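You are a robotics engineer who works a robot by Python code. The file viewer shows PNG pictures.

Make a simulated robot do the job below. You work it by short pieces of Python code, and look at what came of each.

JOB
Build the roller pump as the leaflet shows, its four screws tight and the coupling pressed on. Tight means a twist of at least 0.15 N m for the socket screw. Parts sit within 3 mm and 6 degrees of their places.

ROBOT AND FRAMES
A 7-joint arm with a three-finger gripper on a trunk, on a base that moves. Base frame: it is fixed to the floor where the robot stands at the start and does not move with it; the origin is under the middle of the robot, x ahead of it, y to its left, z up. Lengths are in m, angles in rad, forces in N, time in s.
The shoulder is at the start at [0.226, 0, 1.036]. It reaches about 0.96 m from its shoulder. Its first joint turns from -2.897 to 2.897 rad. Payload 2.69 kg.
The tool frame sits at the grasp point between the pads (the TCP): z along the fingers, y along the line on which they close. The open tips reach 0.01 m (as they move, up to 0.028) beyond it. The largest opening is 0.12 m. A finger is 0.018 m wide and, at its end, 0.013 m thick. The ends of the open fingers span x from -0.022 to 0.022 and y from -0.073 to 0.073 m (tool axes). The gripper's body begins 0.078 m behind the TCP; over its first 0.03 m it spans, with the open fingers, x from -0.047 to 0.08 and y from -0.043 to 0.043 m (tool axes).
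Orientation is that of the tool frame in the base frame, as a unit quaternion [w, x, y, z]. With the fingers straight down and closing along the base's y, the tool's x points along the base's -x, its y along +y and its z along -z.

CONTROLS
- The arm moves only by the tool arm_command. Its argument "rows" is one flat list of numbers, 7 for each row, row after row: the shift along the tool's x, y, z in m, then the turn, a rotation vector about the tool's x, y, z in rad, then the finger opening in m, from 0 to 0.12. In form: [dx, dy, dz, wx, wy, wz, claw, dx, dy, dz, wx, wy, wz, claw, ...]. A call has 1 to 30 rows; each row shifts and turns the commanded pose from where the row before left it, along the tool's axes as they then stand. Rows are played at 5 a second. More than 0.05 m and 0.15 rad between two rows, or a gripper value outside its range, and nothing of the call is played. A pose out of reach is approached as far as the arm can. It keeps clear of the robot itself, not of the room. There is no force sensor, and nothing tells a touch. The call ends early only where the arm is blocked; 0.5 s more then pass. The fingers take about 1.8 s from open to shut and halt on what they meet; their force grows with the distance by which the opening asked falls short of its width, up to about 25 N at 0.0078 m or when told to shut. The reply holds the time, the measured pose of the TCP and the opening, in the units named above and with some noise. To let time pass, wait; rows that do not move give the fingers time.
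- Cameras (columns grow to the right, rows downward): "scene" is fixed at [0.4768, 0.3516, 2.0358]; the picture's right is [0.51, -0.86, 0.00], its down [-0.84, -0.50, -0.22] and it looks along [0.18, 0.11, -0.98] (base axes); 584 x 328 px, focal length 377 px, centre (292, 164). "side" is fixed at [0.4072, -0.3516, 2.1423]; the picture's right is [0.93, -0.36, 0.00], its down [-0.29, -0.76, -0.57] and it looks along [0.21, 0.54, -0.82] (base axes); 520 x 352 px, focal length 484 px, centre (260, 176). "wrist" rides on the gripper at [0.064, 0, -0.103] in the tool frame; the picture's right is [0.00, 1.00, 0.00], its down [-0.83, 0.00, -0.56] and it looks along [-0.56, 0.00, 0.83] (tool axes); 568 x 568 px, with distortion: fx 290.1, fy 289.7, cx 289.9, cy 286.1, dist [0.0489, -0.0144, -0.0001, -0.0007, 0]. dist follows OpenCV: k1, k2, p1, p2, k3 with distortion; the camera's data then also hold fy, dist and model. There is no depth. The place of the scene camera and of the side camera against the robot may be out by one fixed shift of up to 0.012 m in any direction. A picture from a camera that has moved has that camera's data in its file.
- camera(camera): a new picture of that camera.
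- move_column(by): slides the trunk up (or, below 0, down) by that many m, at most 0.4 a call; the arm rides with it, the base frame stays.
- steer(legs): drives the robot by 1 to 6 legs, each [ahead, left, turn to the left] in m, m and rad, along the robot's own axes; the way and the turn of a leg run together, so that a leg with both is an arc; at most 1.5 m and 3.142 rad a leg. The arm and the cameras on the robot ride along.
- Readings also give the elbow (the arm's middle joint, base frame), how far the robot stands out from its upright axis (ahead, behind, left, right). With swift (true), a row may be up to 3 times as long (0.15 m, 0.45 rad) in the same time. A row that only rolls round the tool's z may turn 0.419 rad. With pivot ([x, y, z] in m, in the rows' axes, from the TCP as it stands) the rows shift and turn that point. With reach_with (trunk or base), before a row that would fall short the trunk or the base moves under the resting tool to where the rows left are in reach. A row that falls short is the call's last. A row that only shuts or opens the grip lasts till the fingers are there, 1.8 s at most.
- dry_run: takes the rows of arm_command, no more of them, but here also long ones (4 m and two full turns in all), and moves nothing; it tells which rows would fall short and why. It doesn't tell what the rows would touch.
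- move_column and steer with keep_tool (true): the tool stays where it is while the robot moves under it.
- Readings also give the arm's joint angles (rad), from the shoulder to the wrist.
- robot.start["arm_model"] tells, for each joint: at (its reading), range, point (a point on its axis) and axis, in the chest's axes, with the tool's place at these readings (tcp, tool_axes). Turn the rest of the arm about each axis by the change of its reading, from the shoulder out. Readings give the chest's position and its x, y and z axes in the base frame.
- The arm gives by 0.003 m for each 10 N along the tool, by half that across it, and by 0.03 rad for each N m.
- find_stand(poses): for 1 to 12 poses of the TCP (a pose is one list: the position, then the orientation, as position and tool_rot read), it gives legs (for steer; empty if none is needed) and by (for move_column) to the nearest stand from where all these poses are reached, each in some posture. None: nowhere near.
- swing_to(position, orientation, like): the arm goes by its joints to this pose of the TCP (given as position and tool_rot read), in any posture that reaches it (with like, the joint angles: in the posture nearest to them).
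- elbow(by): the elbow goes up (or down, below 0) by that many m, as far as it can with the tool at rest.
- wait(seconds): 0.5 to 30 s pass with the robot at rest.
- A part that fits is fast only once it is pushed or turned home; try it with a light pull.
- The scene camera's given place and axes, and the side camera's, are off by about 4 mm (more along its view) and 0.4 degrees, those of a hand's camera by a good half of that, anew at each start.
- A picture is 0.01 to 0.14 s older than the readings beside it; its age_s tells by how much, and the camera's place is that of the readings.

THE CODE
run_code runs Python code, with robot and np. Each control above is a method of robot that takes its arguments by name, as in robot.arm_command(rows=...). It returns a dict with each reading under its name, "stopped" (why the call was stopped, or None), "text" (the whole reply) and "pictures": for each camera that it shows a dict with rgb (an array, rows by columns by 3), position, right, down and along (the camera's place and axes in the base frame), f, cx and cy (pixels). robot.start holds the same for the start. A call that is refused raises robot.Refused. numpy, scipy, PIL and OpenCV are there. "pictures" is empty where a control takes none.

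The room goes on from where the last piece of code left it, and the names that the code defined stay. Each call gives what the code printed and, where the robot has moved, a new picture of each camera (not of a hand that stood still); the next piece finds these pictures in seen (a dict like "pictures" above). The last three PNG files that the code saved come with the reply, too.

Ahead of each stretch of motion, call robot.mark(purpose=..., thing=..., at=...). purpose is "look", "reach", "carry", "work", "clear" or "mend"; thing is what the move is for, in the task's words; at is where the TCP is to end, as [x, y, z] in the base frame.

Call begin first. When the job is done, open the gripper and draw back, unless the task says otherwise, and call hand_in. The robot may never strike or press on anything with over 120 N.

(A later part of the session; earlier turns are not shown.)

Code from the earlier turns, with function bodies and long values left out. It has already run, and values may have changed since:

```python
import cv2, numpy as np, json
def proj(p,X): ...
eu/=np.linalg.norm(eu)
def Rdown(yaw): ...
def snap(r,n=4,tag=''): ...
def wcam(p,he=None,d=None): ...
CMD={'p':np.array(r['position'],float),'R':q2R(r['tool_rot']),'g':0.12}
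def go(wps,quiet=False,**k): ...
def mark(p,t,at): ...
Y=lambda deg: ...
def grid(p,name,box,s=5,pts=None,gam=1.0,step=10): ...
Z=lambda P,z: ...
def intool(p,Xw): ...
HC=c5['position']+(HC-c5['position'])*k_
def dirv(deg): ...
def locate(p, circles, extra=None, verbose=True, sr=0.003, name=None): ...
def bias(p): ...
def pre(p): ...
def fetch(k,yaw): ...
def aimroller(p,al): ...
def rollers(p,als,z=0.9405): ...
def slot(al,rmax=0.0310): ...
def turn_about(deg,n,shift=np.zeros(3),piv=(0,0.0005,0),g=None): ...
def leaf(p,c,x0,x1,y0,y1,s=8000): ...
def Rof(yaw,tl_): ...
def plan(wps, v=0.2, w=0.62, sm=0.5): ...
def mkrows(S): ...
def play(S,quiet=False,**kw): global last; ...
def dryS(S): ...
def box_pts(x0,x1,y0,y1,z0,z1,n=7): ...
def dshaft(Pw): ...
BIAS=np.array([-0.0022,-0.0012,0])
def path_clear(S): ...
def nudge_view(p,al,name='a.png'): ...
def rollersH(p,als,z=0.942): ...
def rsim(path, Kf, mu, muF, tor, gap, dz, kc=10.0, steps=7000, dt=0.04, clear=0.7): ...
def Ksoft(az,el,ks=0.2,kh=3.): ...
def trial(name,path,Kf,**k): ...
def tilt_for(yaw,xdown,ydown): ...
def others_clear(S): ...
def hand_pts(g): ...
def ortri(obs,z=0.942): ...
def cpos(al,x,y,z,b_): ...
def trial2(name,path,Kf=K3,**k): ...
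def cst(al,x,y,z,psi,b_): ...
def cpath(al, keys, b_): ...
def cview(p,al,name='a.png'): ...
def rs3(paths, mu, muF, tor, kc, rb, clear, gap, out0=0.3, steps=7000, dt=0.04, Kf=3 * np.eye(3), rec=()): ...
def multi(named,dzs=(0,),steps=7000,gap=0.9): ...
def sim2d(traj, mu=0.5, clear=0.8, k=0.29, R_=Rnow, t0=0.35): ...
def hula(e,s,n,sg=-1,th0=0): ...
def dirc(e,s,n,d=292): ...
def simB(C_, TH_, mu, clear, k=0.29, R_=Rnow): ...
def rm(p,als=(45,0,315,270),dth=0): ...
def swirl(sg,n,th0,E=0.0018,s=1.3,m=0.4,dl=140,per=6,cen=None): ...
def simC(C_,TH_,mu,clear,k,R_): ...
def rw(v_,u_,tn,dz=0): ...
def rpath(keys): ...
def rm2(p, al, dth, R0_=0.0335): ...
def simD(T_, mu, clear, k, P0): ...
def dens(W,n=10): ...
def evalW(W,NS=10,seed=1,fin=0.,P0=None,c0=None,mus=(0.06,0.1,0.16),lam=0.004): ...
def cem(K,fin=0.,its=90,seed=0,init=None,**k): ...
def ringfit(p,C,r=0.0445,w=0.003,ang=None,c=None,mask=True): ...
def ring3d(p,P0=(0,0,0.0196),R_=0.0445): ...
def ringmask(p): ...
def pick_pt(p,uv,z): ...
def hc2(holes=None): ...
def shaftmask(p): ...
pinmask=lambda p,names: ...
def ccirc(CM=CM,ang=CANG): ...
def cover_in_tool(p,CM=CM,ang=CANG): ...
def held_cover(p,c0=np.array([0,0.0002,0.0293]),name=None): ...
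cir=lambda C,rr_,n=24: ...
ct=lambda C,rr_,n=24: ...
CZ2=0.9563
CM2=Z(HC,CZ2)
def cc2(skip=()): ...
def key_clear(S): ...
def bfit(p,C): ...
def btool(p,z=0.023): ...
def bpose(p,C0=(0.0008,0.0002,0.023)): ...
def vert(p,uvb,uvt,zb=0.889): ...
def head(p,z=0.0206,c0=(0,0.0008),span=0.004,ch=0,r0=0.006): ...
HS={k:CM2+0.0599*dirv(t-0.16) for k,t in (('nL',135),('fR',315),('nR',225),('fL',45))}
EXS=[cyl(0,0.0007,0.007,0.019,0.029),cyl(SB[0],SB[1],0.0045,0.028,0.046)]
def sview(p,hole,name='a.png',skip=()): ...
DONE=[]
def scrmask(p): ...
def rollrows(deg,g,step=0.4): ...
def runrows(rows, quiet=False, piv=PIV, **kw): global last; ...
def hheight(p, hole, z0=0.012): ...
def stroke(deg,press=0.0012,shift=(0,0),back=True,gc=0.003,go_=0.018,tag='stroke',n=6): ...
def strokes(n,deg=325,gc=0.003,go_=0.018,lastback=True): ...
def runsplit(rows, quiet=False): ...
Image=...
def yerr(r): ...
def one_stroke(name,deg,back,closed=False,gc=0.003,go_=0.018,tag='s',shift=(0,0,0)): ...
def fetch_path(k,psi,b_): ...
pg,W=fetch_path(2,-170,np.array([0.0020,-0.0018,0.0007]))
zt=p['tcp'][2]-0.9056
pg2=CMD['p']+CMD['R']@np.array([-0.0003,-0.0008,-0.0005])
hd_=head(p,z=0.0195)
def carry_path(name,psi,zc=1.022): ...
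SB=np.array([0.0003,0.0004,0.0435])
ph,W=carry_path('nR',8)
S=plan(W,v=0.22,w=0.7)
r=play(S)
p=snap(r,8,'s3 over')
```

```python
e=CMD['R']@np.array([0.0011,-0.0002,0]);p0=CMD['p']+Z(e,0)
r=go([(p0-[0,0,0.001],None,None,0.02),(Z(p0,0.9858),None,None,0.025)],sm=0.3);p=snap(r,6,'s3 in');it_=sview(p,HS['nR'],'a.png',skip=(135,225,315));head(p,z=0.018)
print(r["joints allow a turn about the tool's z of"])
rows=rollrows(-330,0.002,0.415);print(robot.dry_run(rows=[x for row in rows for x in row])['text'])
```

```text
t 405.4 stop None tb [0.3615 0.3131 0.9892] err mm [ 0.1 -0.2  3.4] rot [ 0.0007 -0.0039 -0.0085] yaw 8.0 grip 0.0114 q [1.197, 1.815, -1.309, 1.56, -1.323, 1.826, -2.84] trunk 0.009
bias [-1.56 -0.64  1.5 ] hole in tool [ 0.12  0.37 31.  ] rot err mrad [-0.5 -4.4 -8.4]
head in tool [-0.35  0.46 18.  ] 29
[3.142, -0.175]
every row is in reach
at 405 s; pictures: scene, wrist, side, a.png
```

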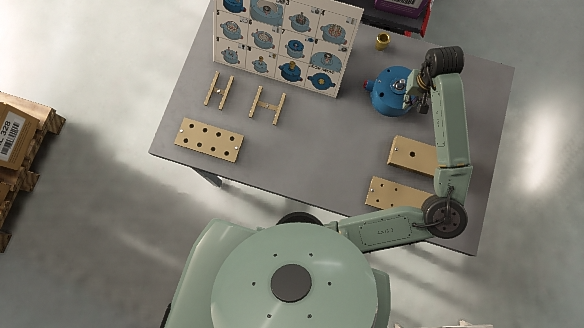

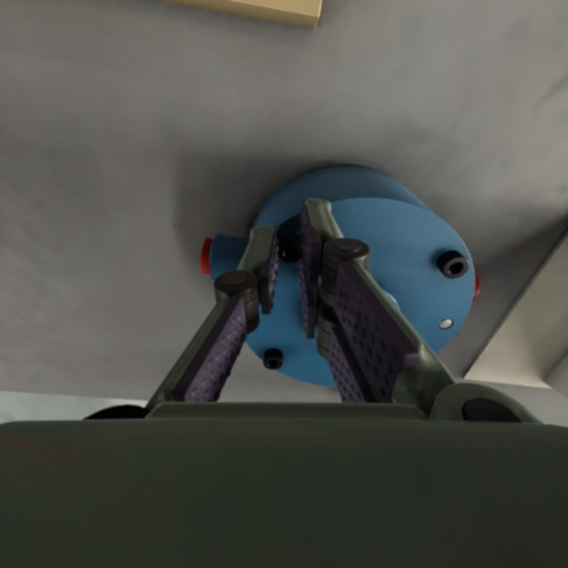

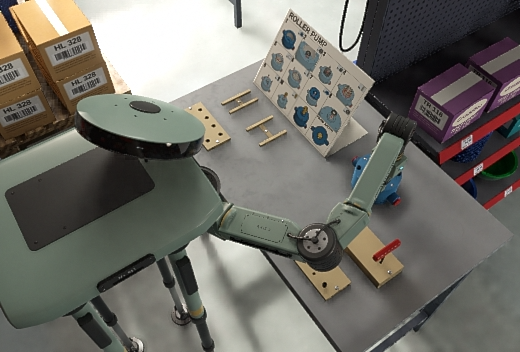

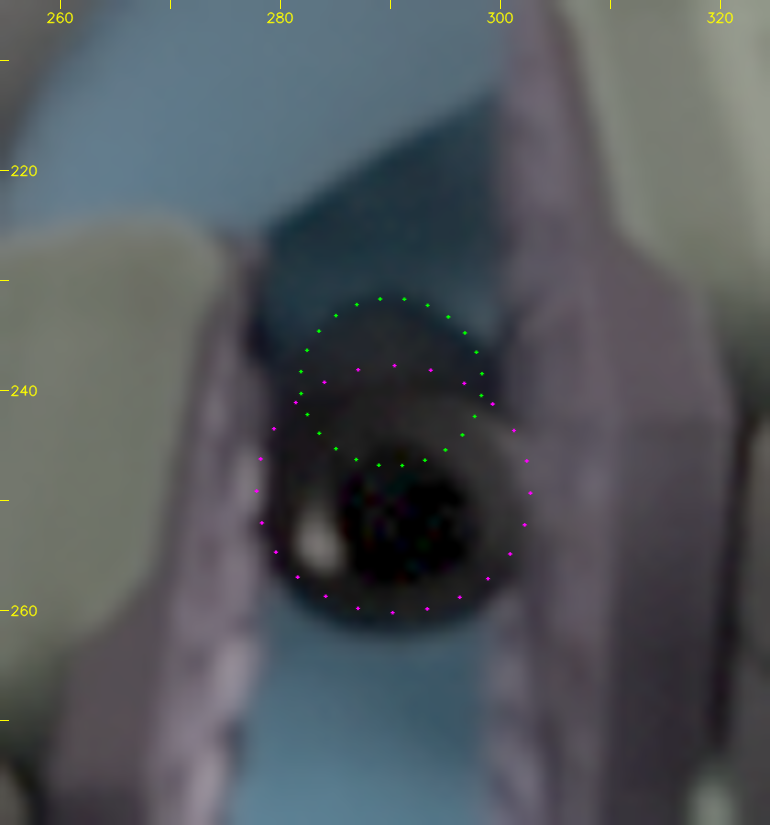

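```python
mark('work','screw 3',CMD['p'])
r=runrows(rollrows(-330,0.002,0.415),True);print(r['joint angles'],r['grip_width'],r['position'],yerr(r));pe=snap(r,4,'s3 a end')
sview(pe,HS['nR'],'b.png',skip=(135,225,315))
```

```text
[1.23, 2.009, -1.503, 1.562, -1.136, 1.635, 2.855] 0.0114 [1.0184, 0.2565, 0.9852] -0.009386486494334427
bias [ 1.42  0.4  -2.26] hole in tool [ 2.74  2.08 27.23] rot err mrad [-2.7 -3.5 -9.4]
at 409 s; pictures: scene, wrist, side, b.png
```

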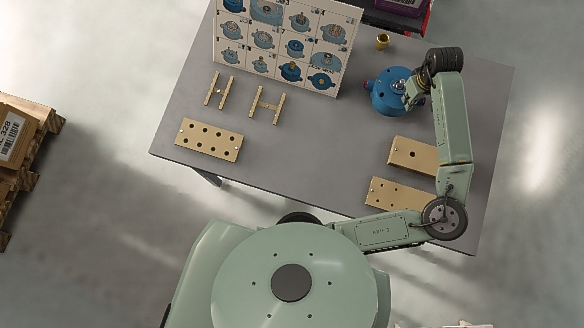

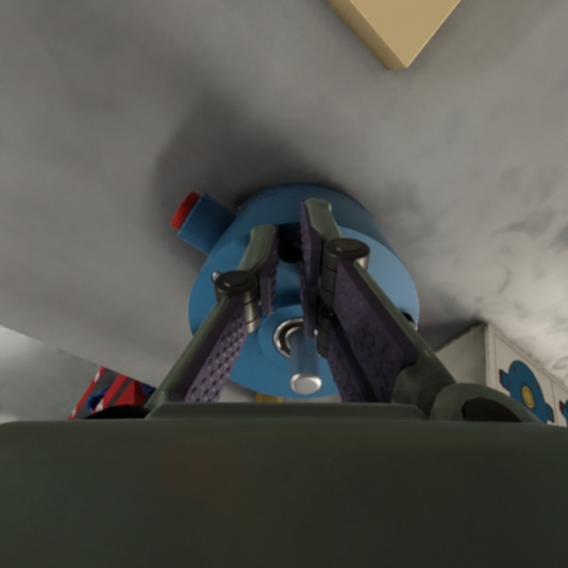

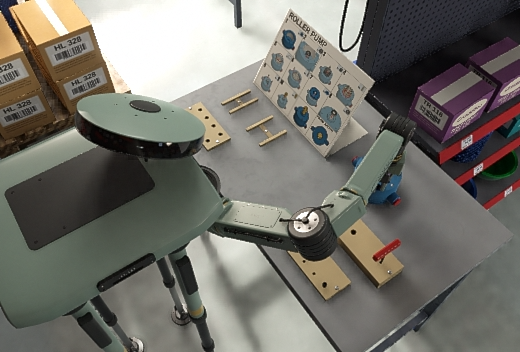

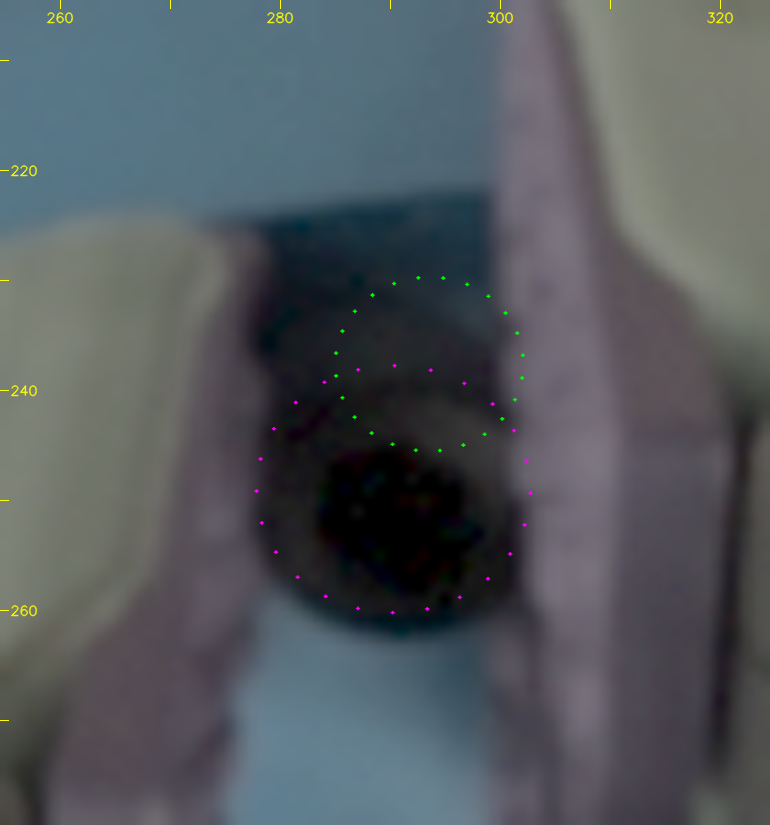

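```python
r=runrows([[0,0,-0.0004,0,0,0,0.014],[0,0,0,0,0,0,0.018]]+rollrows(330,0.018,0.415));p=snap(r,8,'s3 a back')
def cc3(skip=()):
    return [(CM2+0.0599*dirv(t-0.16),0.00425,0.0025,1,2) for t in (45,135,225,315) if t not in skip]+[(CM2,0.0697,0.0025,0,(-1,0,1),np.arange(-110,111,2.)),(CM2,0.0697,0.002,0,None,np.arange(112,250,2.))]
locate(p,cc3((135,225,315)),shaftmask(p)+EXS+scrmask(p),name='b.png');print(bias(p),intool(p,HS['nR']));c=wcam(p)
grid(p,'a.png',(255,205,325,280),11,[cir(HS['nR']+[0,0,0.012],0.006),ct([0,0.0005,0.02],0.006)],gam=0.5);hheight(p,HS['nR'],0.012)
```

```text
t 412.7 stop None tb [0.3621 0.313  0.9855] err mm [ 0.8 -0.2 -0.7] rot [ 0.0023 -0.0016 -0.0022] yaw 8.0 grip 0.0175 q [1.192, 1.791, -1.293, 1.562, -1.342, 1.841, -2.84] trunk 0.009
locate d mm/mrad [-2.18  0.37  0.7   0.05 -0.93  0.05] n 45 in 41 mad 0.088 dr [-0.   -0.01  0.01]
[-0.0014  0.0001 -0.    ] [ 0.0005 -0.0004  0.0299]
head top over cover 12.46 dy 0.01 31
at 413 s; pictures: scene, wrist, side, b.png, a.png
```

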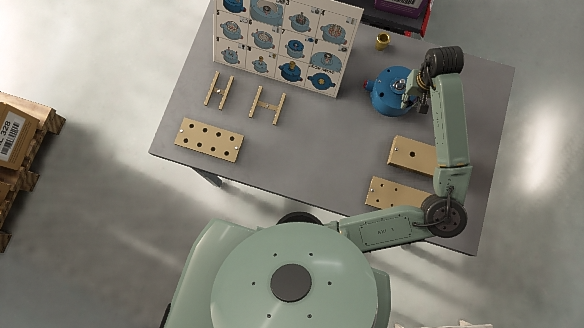

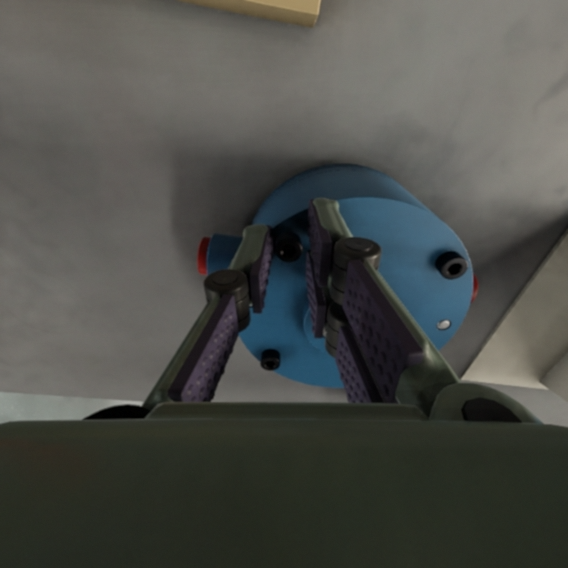

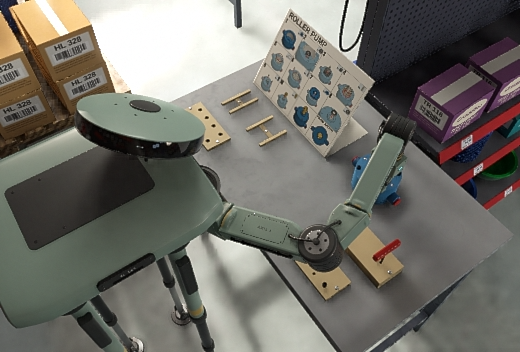

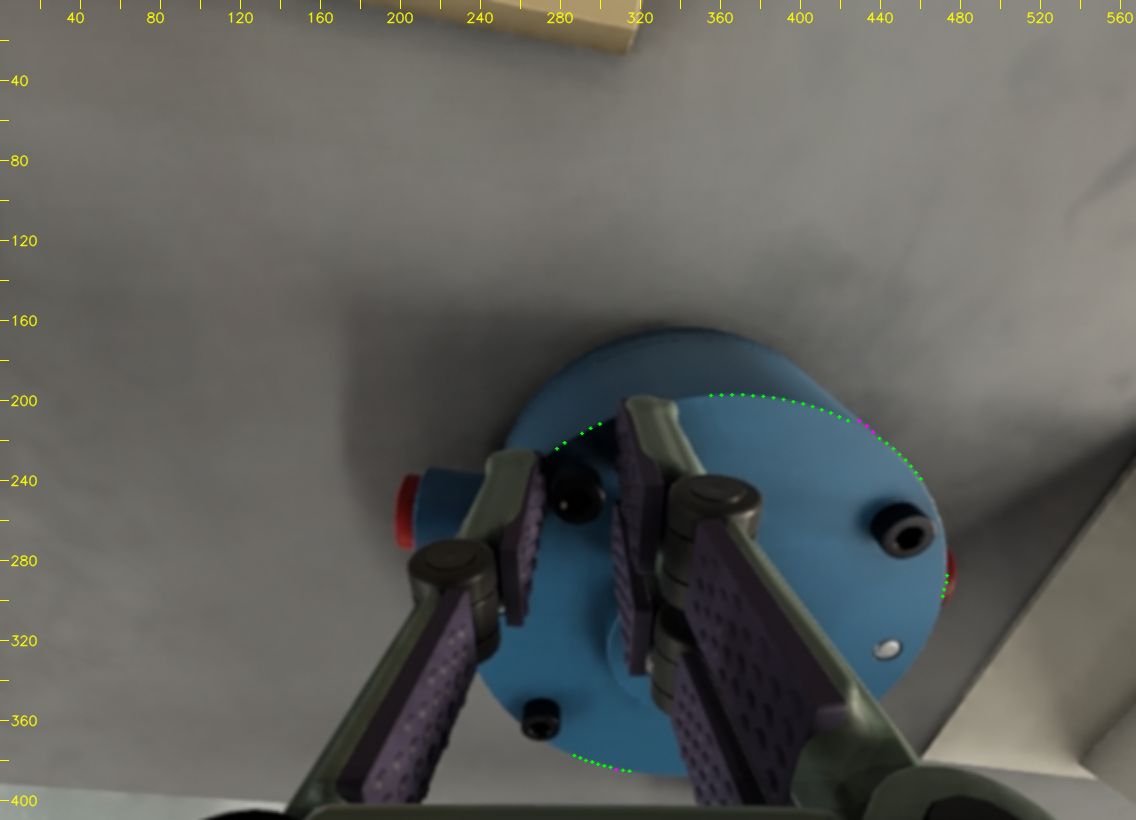

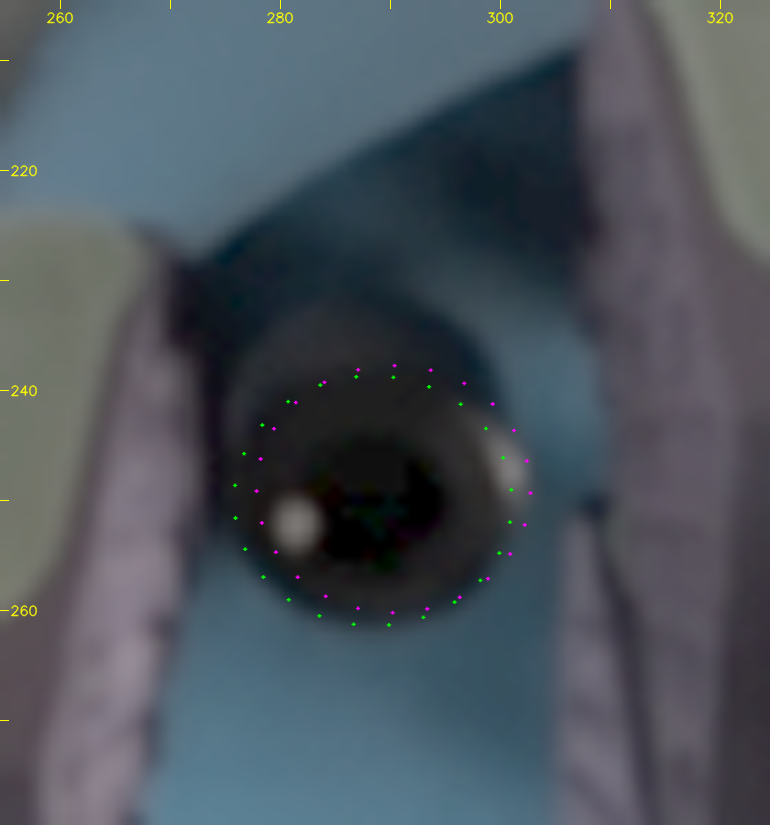

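```python
h=12.3
for k in range(3):
    pe,p=one_stroke('nR',330,330,tag=f's3 {k}',shift=(0.0004,-0.0005,0) if k==0 else (0,0,0))
    locate(p,cc3((135,225,315)),shaftmask(p)+EXS+scrmask(p),verbose=False);print(np.round(bias(p)*1e3,2),np.round(intool(p,HS['nR'])*1e3,2));h=hheight(p,HS['nR'],(h-1.1)/1e3)*1e3
c=wcam(p);grid(p,'a.png',(255,205,325,280),11,[cir(HS['nR']+[0,0,0.0078],0.0062),cir(HS['nR'],0.0062)],gam=0.5)
ims=[]
for n in ('nL','fR'):
    uv=proj(c,HS[n]+[0,0,0.004]);x0,y0=int(uv[0])-22,int(uv[1])-22
    im=cv2.resize((255*(p['rgb'][y0:y0+44,x0:x0+44]/255.)**0.5).astype(np.uint8),None,fx=14,fy=14,interpolation=cv2.INTER_CUBIC)
    for z_,col in ((0,(255,0,255)),(0.0078,(0,255,0))):
        for u in cir(HS[n]+[0,0,z_],0.0062,24): cv2.circle(im,(int((u[0]-x0+.5)*14),int((u[1]-y0+.5)*14)),2,col,-1)
    ims.append(im)
Image.fromarray(np.hstack(ims)).save('b.png')
```

```text
end yaw err -0.0049 grip 0.0115 q7 2.857 z 0.9858
back yaw err -0.0042 q7 -2.852
[-1.62 -1.31 -0.02] [-0.7   1.35 29.88]
head top over cover 11.48 dy -0.25 31
end yaw err -0.0094 grip 0.0115 q7 2.836 z 0.9851
back yaw err -0.0022 q7 -2.852
[-2.05 -2.46  0.11] [-1.46  2.15 30.02]
head top over cover 10.2 dy -0.26 31
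end yaw err -0.0031 grip 0.0115 q7 2.843 z 0.9854
back yaw err 0.0017 q7 -2.847
[-1.88 -0.85 -0.26] [-0.52  0.87 29.65]
head top over cover 9.04 dy 0.05 31
at 436 s; pictures: scene, wrist, side, a.png, b.png
```

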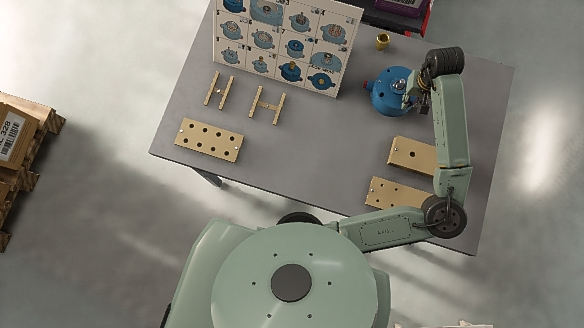

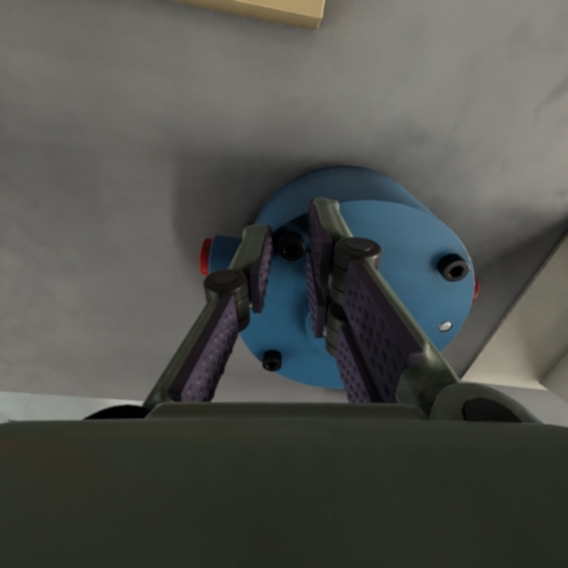

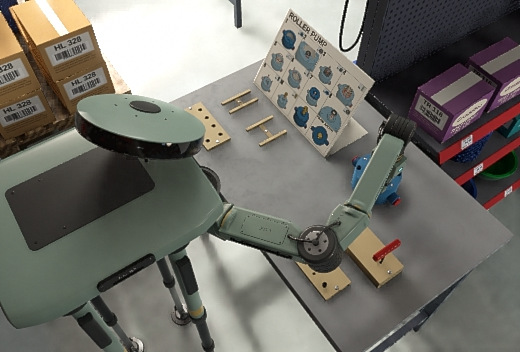

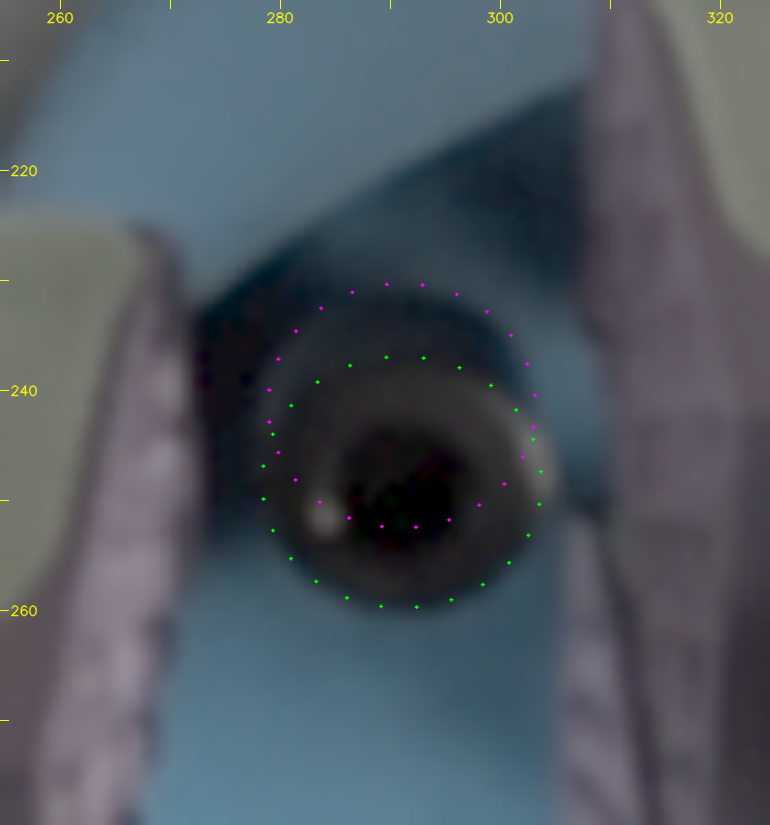

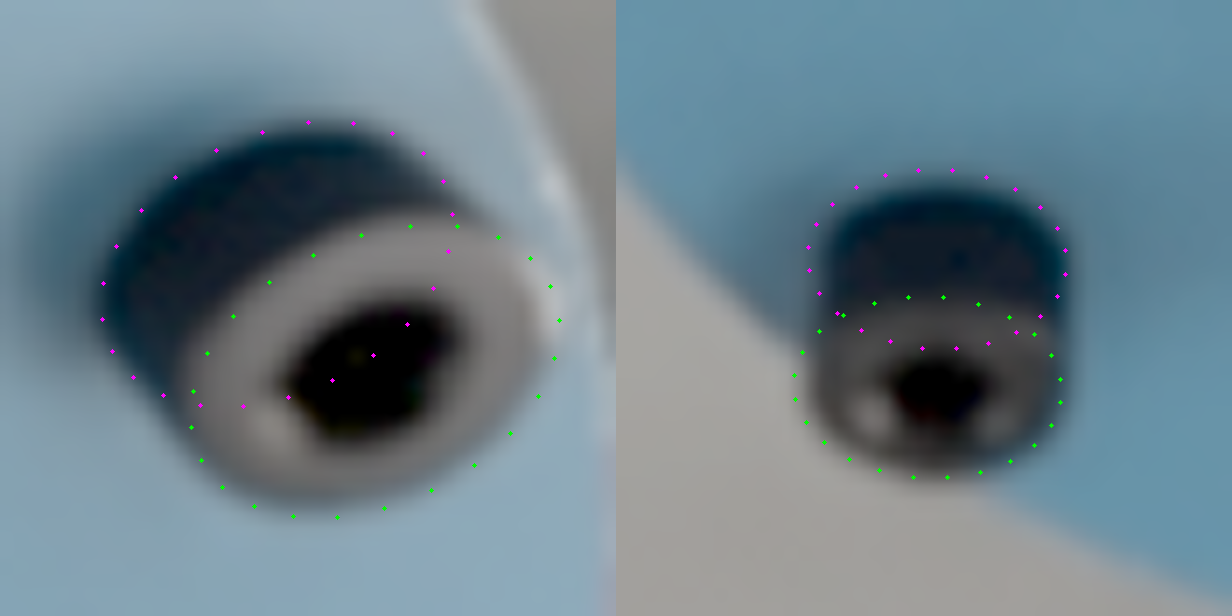

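```python
pe,p=one_stroke('nR',330,240,tag='s3 4')
locate(p,cc2((135,225,315)),shaftmask(p)+EXS+scrmask(p),name='b.png');print(np.round(bias(p)*1e3,2),np.round(intool(p,HS['nR'])*1e3,2));h=hheight(p,HS['nR'],0.008)*1e3
c=wcam(p);grid(p,'a.png',(255,205,325,280),11,[cir(HS['nR']+[0,0,0.007],0.006),cir(HS['nR'],0.006)],gam=0.5)
```

```text
end yaw err -0.0058 grip 0.0113 q7 2.85 z 0.985
back yaw err -0.0013 q7 -1.286
locate d mm/mrad [-1.41 -0.6   0.22  0.49 -0.32 -3.6 ] n 83 in 81 mad 0.048 dr [ 0.13 -0.  ]
[-2.13  0.25  0.22] [-0.72  0.99 30.12]
head top over cover 7.57 dy 0.19 26
at 444 s; pictures: scene, wrist, side, b.png, a.png
```

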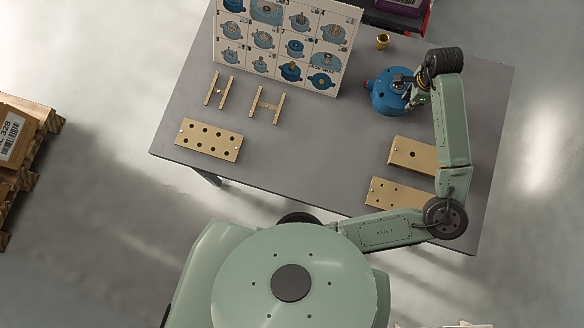

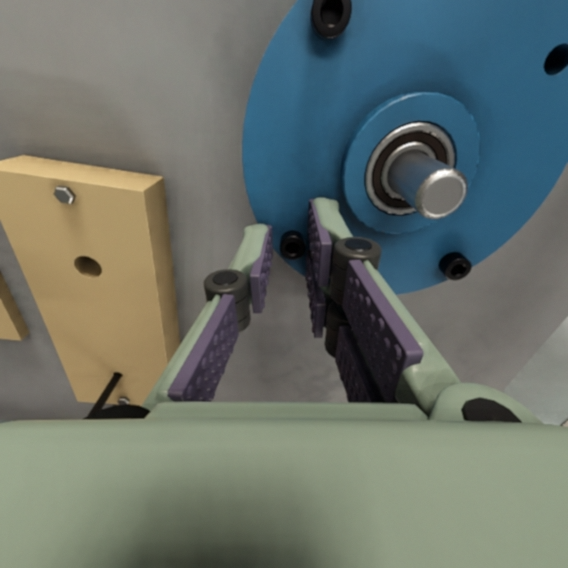

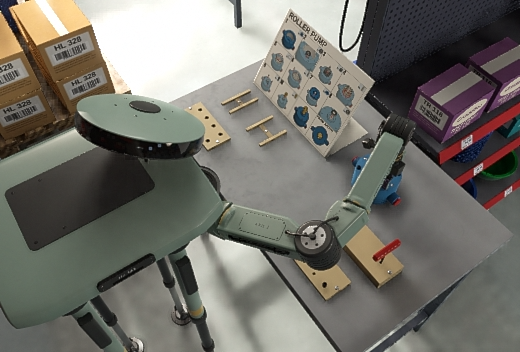

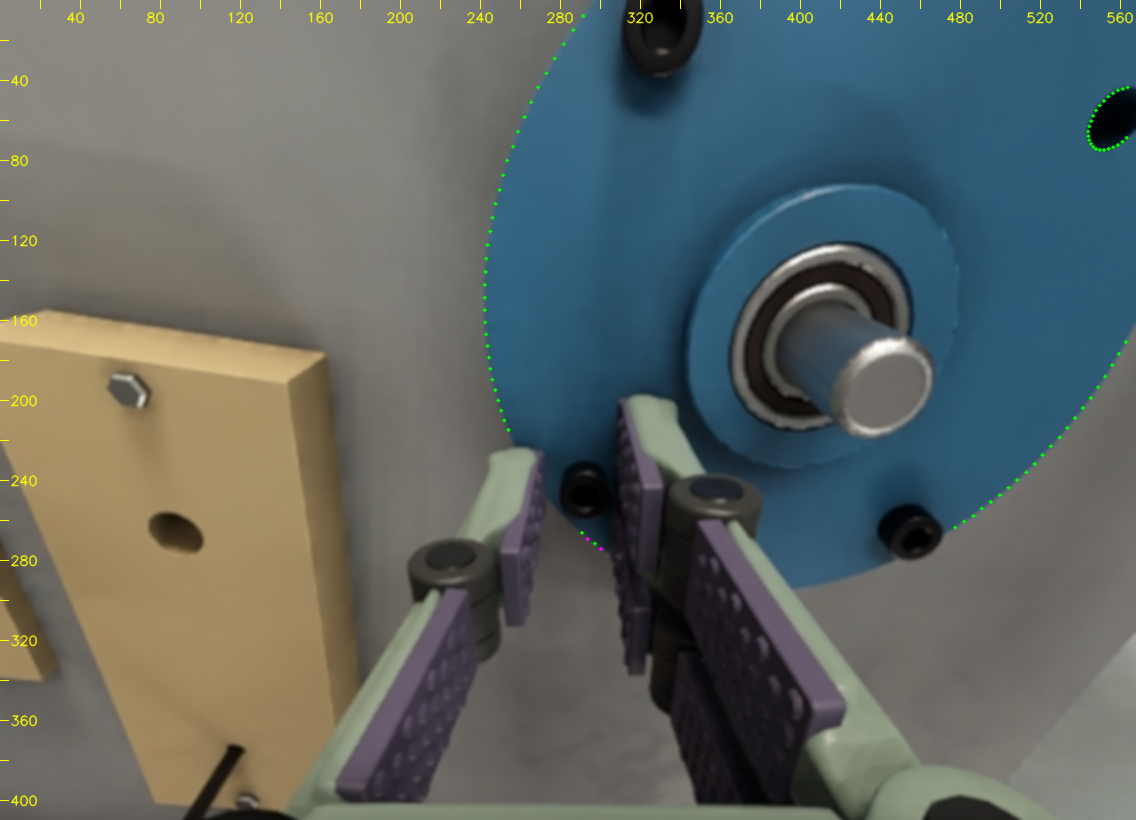

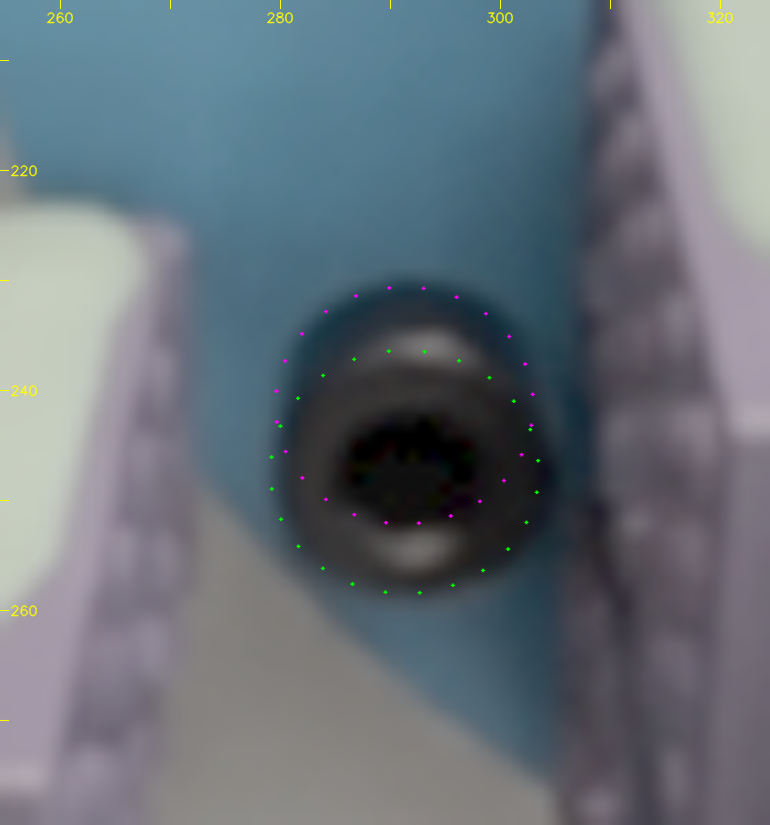

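```python
pe,_=one_stroke('nR',240,0,tag='s3 last')
r=runrows([[0,0,0,0,0,0,0.018]]);p=snap(r,8,'s3 free');print(yerr(r))
for q in (pe,p):
    locate(q,cc3((135,225,315)),shaftmask(q)+EXS+scrmask(q));print(np.round(bias(q)*1e3,2),np.round(intool(q,HS['nR'])*1e3,2))
h=hheight(p,HS['nR'],0.007)
c=wcam(p);grid(p,'a.png',(255,205,325,280),11,[cir(HS['nR']+[0,0,0.007],0.006),cir(HS['nR'],0.006)],gam=0.5)
```

```text
end yaw err -0.0031 grip 0.0117 q7 2.84 z 0.9856
t 447.5 stop None tb [0.3603 0.3113 0.9865] err mm [-0.6 -1.7  0.3] rot [ 0.0026 -0.0054 -0.0058] yaw -322.0 grip 0.0175 q [1.237, 2.023, -1.515, 1.564, -1.117, 1.62, 2.841] trunk 0.009
-0.005771930995502184
locate d mm/mrad [-3.63 -0.53  1.09  0.15 -0.34  0.03] n 21 in 17 mad 0.133 dr [ 0. -0.  0.]
[-2.63 -0.58  0.49] [-1.09 -0.34 30.39]
locate d mm/mrad [-3.29  1.5   0.39 -0.01 -0.22  0.07] n 14 in 12 mad 0.121 dr [-0.  0. -0.]
[-3.89 -0.24  0.69] [-1.54 -1.42 30.6 ]
head top over cover 8.42 dy 2.03 31
at 448 s; pictures: scene, wrist, side, a.png
```

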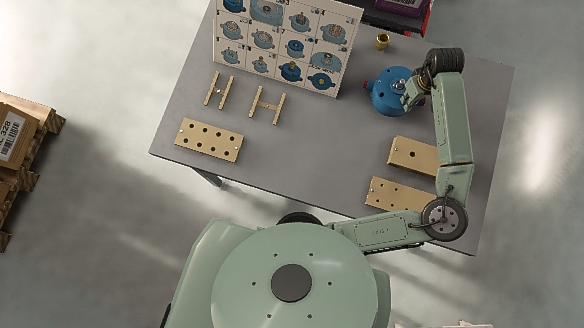

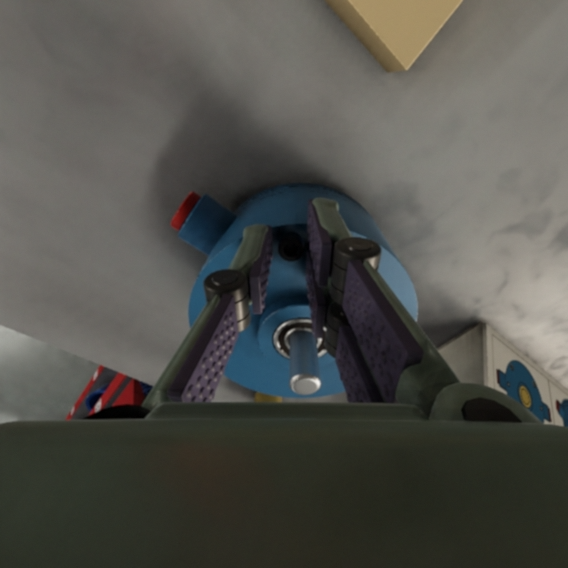

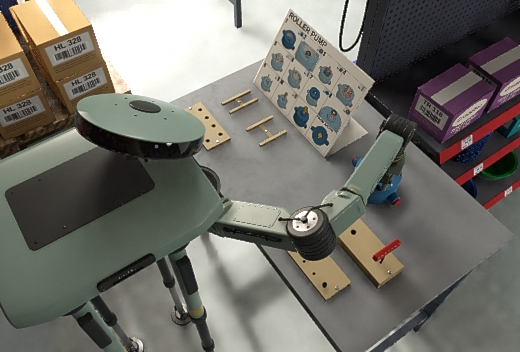

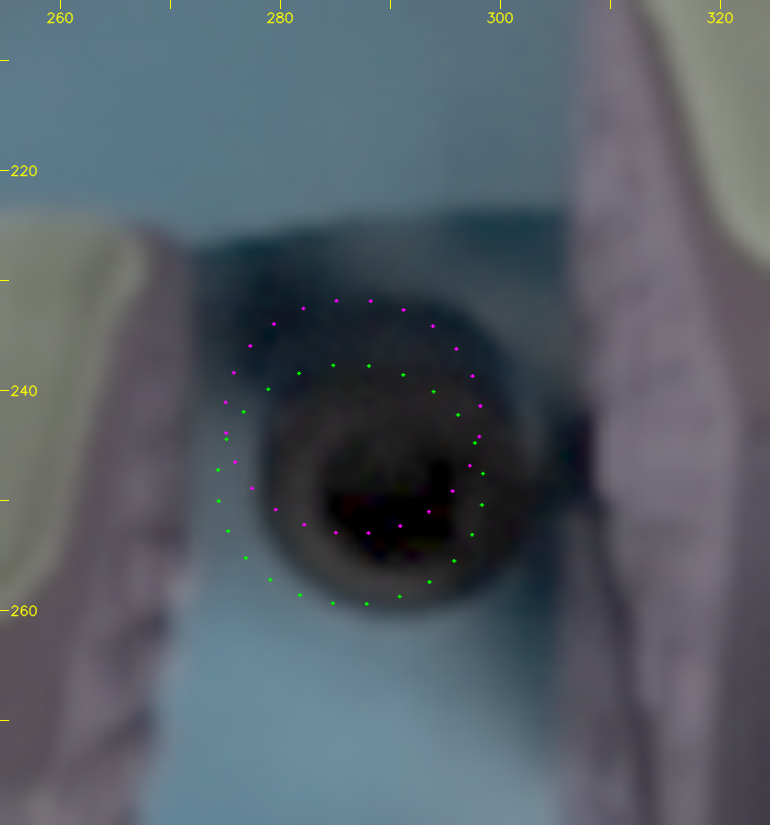

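```python
DONE.append('nR')
pg,W=fetch_path(3,-155,np.array([0.0016,-0.0016,0.0012]));W[1]=(Z(CMD['p']+0.15*(pg-CMD['p']),1.04),W[1][1],None);W[2]=(Z(CMD['p']+0.85*(pg-CMD['p']),1.02),W[2][1],None)
S=plan(W,v=0.22,w=0.7);print(len(S),path_clear(S),key_clear(S));dryS(S)
print(np.round([key_clear([s]) for s in S],3))
```

```text
26 0.026236607677004413 0.04432297772862581
26 every row is in reach
[0.127 0.133 0.14  0.142 0.142 0.141 0.13  0.119 0.108 0.097 0.087 0.078 0.069 0.06  0.054 0.053 0.057 0.063 0.07  0.073 0.064 0.058 0.052 0.047
 0.045 0.044]
at 448 s; pictures: scene, wrist, side
```

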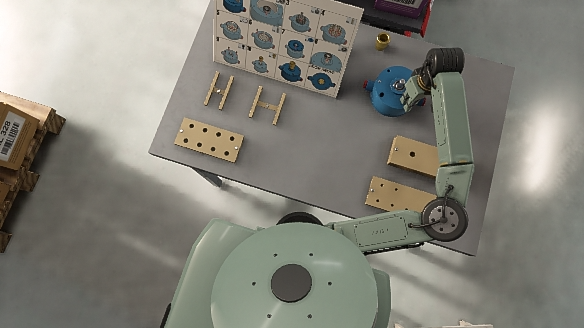

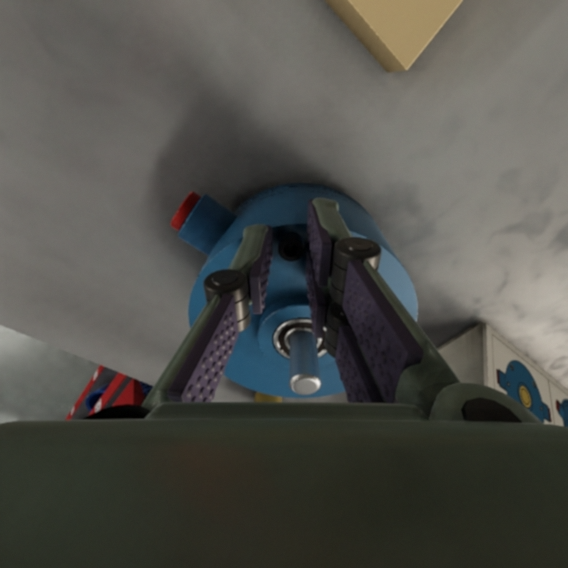

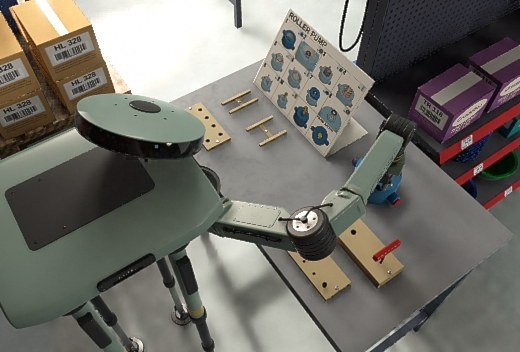

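```python
mark('reach','screw 4',pg);r=play(S);p=snap(r,6,'s4 pre');zt=p['tcp'][2]-0.9058;hd_=head(p,z=zt)
grid(p,'a.png',(245,195,335,290),10,[ct([hd_[0],hd_[1],zt],0.006)],gam=0.5)
```

```text
t 453.0 stop None tb [0.06   0.1766 0.9247] err mm [-1.5 -0.1 -1.7] rot [-0.0012 -0.0025 -0.0007] yaw -155.0 grip 0.0207 q [2.089, 1.51, -1.164, 2.161, -1.389, 1.937, -0.337] trunk 0.009
head in tool [ 1.23 -0.44 18.9 ] 29
at 453 s; pictures: scene, wrist, side, a.png
```

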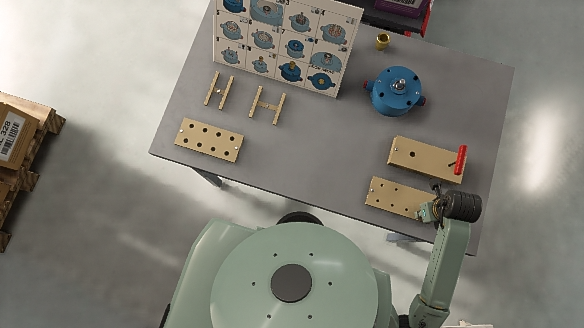

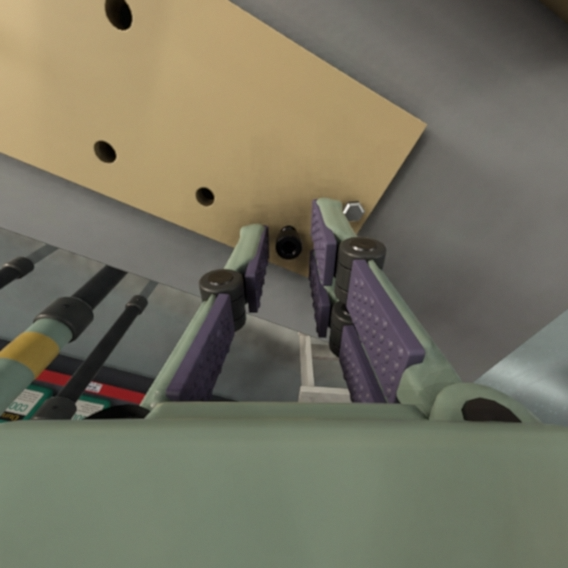

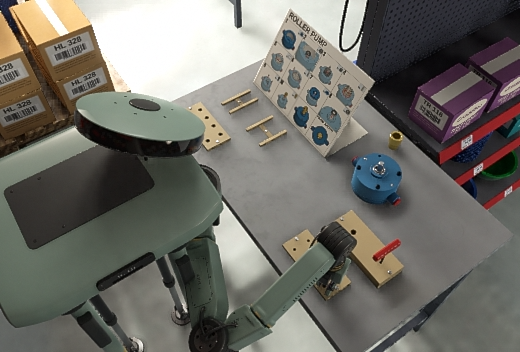

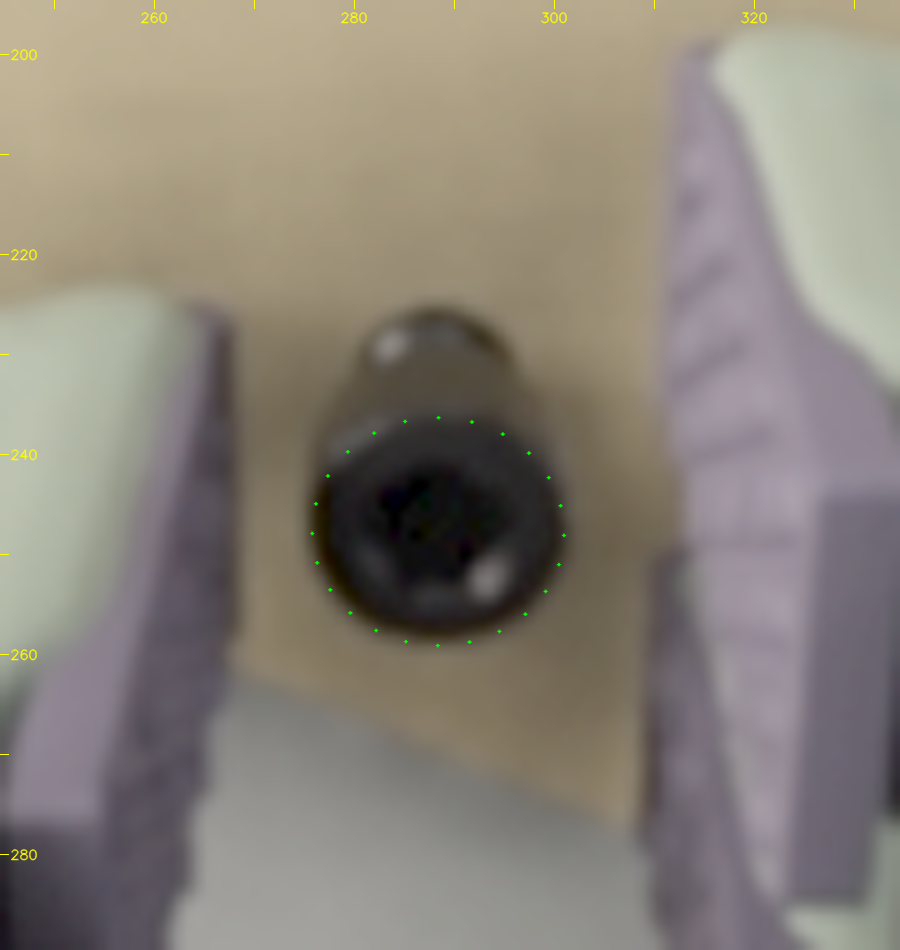

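```python
pg2=CMD['p']+CMD['R']@np.array([0.0016,-0.0009,-0.0005])
r=play(np.array([np.r_[pg2,CMD['yaw'],0.018],np.r_[pg2,CMD['yaw'],0.002]]));p=snap(r,6,'s4 held');hd_=head(p,z=0.0185)
SB=np.array([0.0003,0.0004,0.044]);psi=8
ph=Z(HS['fL']-Rdown(Y(psi))@SB-BIAS,CZ2+SB[2]+0.0055);p0=CMD['p'].copy();d=Z(ph-p0,0);y0=CMD['yaw'];dy=Y(psi)-y0
W=[(p0+[0,0,0.016],None,None,0.06),(p0+[0,0,0.05]+0.02*d+0.006*eu,y0+0.07*dy,None,0.15),(Z(p0+0.25*d,1.05)+0.03*eu,y0+0.32*dy,None),(Z(p0+0.8*d,1.062)+0.01*eu,y0+0.78*dy,None),(Z(p0+0.98*d,1.058),y0+0.93*dy,None),(ph+[0,0,0.018],Y(psi),None,0.15),(ph,None,None,0.07)]
S=plan(W,v=0.22,w=0.7);print(len(S),path_clear(S),key_clear(S));dryS(S[:30])
print([ (round(float(np.hypot(*(s[:2]-HC[:2]))),3),round(float(s[2])-0.044,3)) for s in S])
```

```text
t 453.9 stop None tb [0.0612 0.1787 0.9248] err mm [-1.5  0.5 -2.1] rot [-0.0012 -0.0025 -0.0007] yaw -155.0 grip 0.0116 q [2.086, 1.511, -1.164, 2.162, -1.388, 1.936, -0.332] trunk 0.004
head in tool [-0.07  0.74 18.5 ] 23
26 0.03467322927418973 0.045226709902043444
26 every row is in reach
[(0.383, 0.885), (0.383, 0.893), (0.379, 0.909), (0.369, 0.928), (0.352, 0.945), (0.331, 0.96), (0.309, 0.974), (0.288, 0.988), (0.266, 0.999), (0.243, 1.006), (0.219, 1.008), (0.194, 1.009), (0.17, 1.011), (0.145, 1.012), (0.121, 1.013), (0.097, 1.014), (0.073, 1.016), (0.05, 1.017), (0.03, 1.017), (0.02, 1.016), (0.033, 1.015), (0.049, 1.006), (0.058, 0.991), (0.061, 0.974), (0.062, 0.965), (0.062, 0.962)]
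at 454 s; pictures: scene, wrist, side
```

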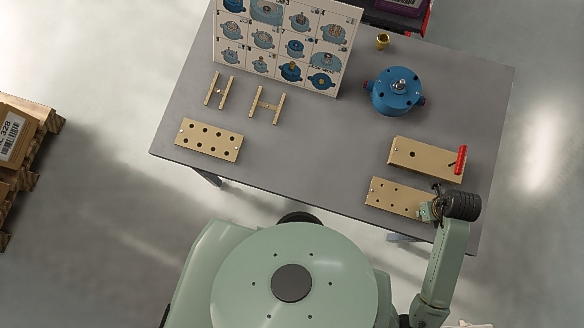

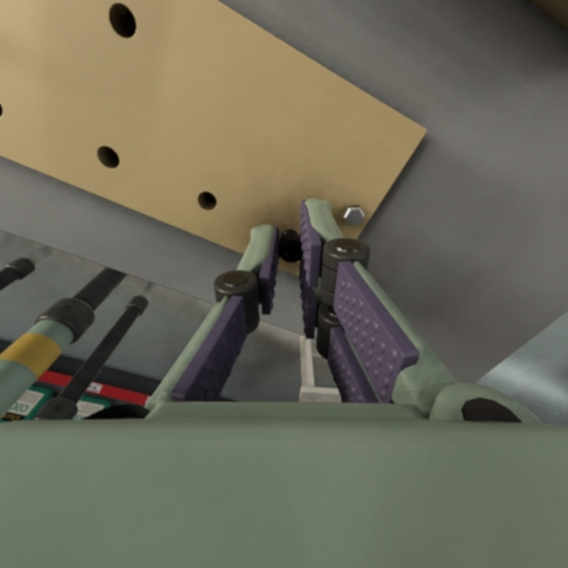

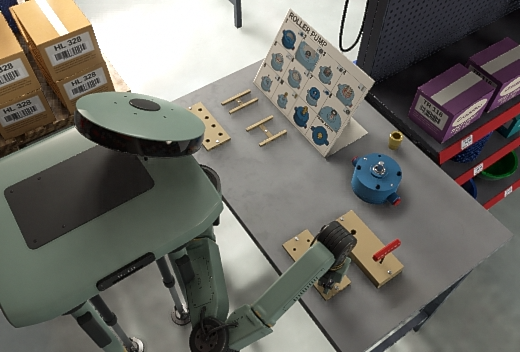

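```python
mark('carry','screw 4',Z(ph,0.9858));r=play(S);p=snap(r,8,'s4 over');print(r["joints allow a turn about the tool's z of"])
locate(p,cc2((135,225,315)),shaftmask(p)+EXS+scrmask(p),name='b.png');print(np.round(bias(p)*1e3,2),np.round(intool(p,HS['fL'])*1e3,2));head(p,z=0.0185);c=wcam(p)
grid(p,'a.png',(270,210,310,268),16,[ct(SB,0.00355),cir(HS['fL'],0.00425)],gam=0.5)
```

```text
t 459.4 stop None tb [0.4473 0.3959 1.0036] err mm [ 0.1 -2.1 -2.2] rot [ 0.0011 -0.0059 -0.0022] yaw 8.0 grip 0.0116 q [0.867, 1.857, -1.377, 1.276, -1.349, 1.829, -2.808] trunk 0.004
[5.934, -0.175]
locate d mm/mrad [-1.71  0.43  1.34  0.24  0.46 -0.04] n 79 in 72 mad 0.087 dr [ 0. -0.]
[-1.65 -1.65 -0.86] [ 0.92  1.04 48.64]
head in tool [-0.05  0.81 18.5 ] 28
at 459 s; pictures: scene, wrist, side, b.png, a.png
```

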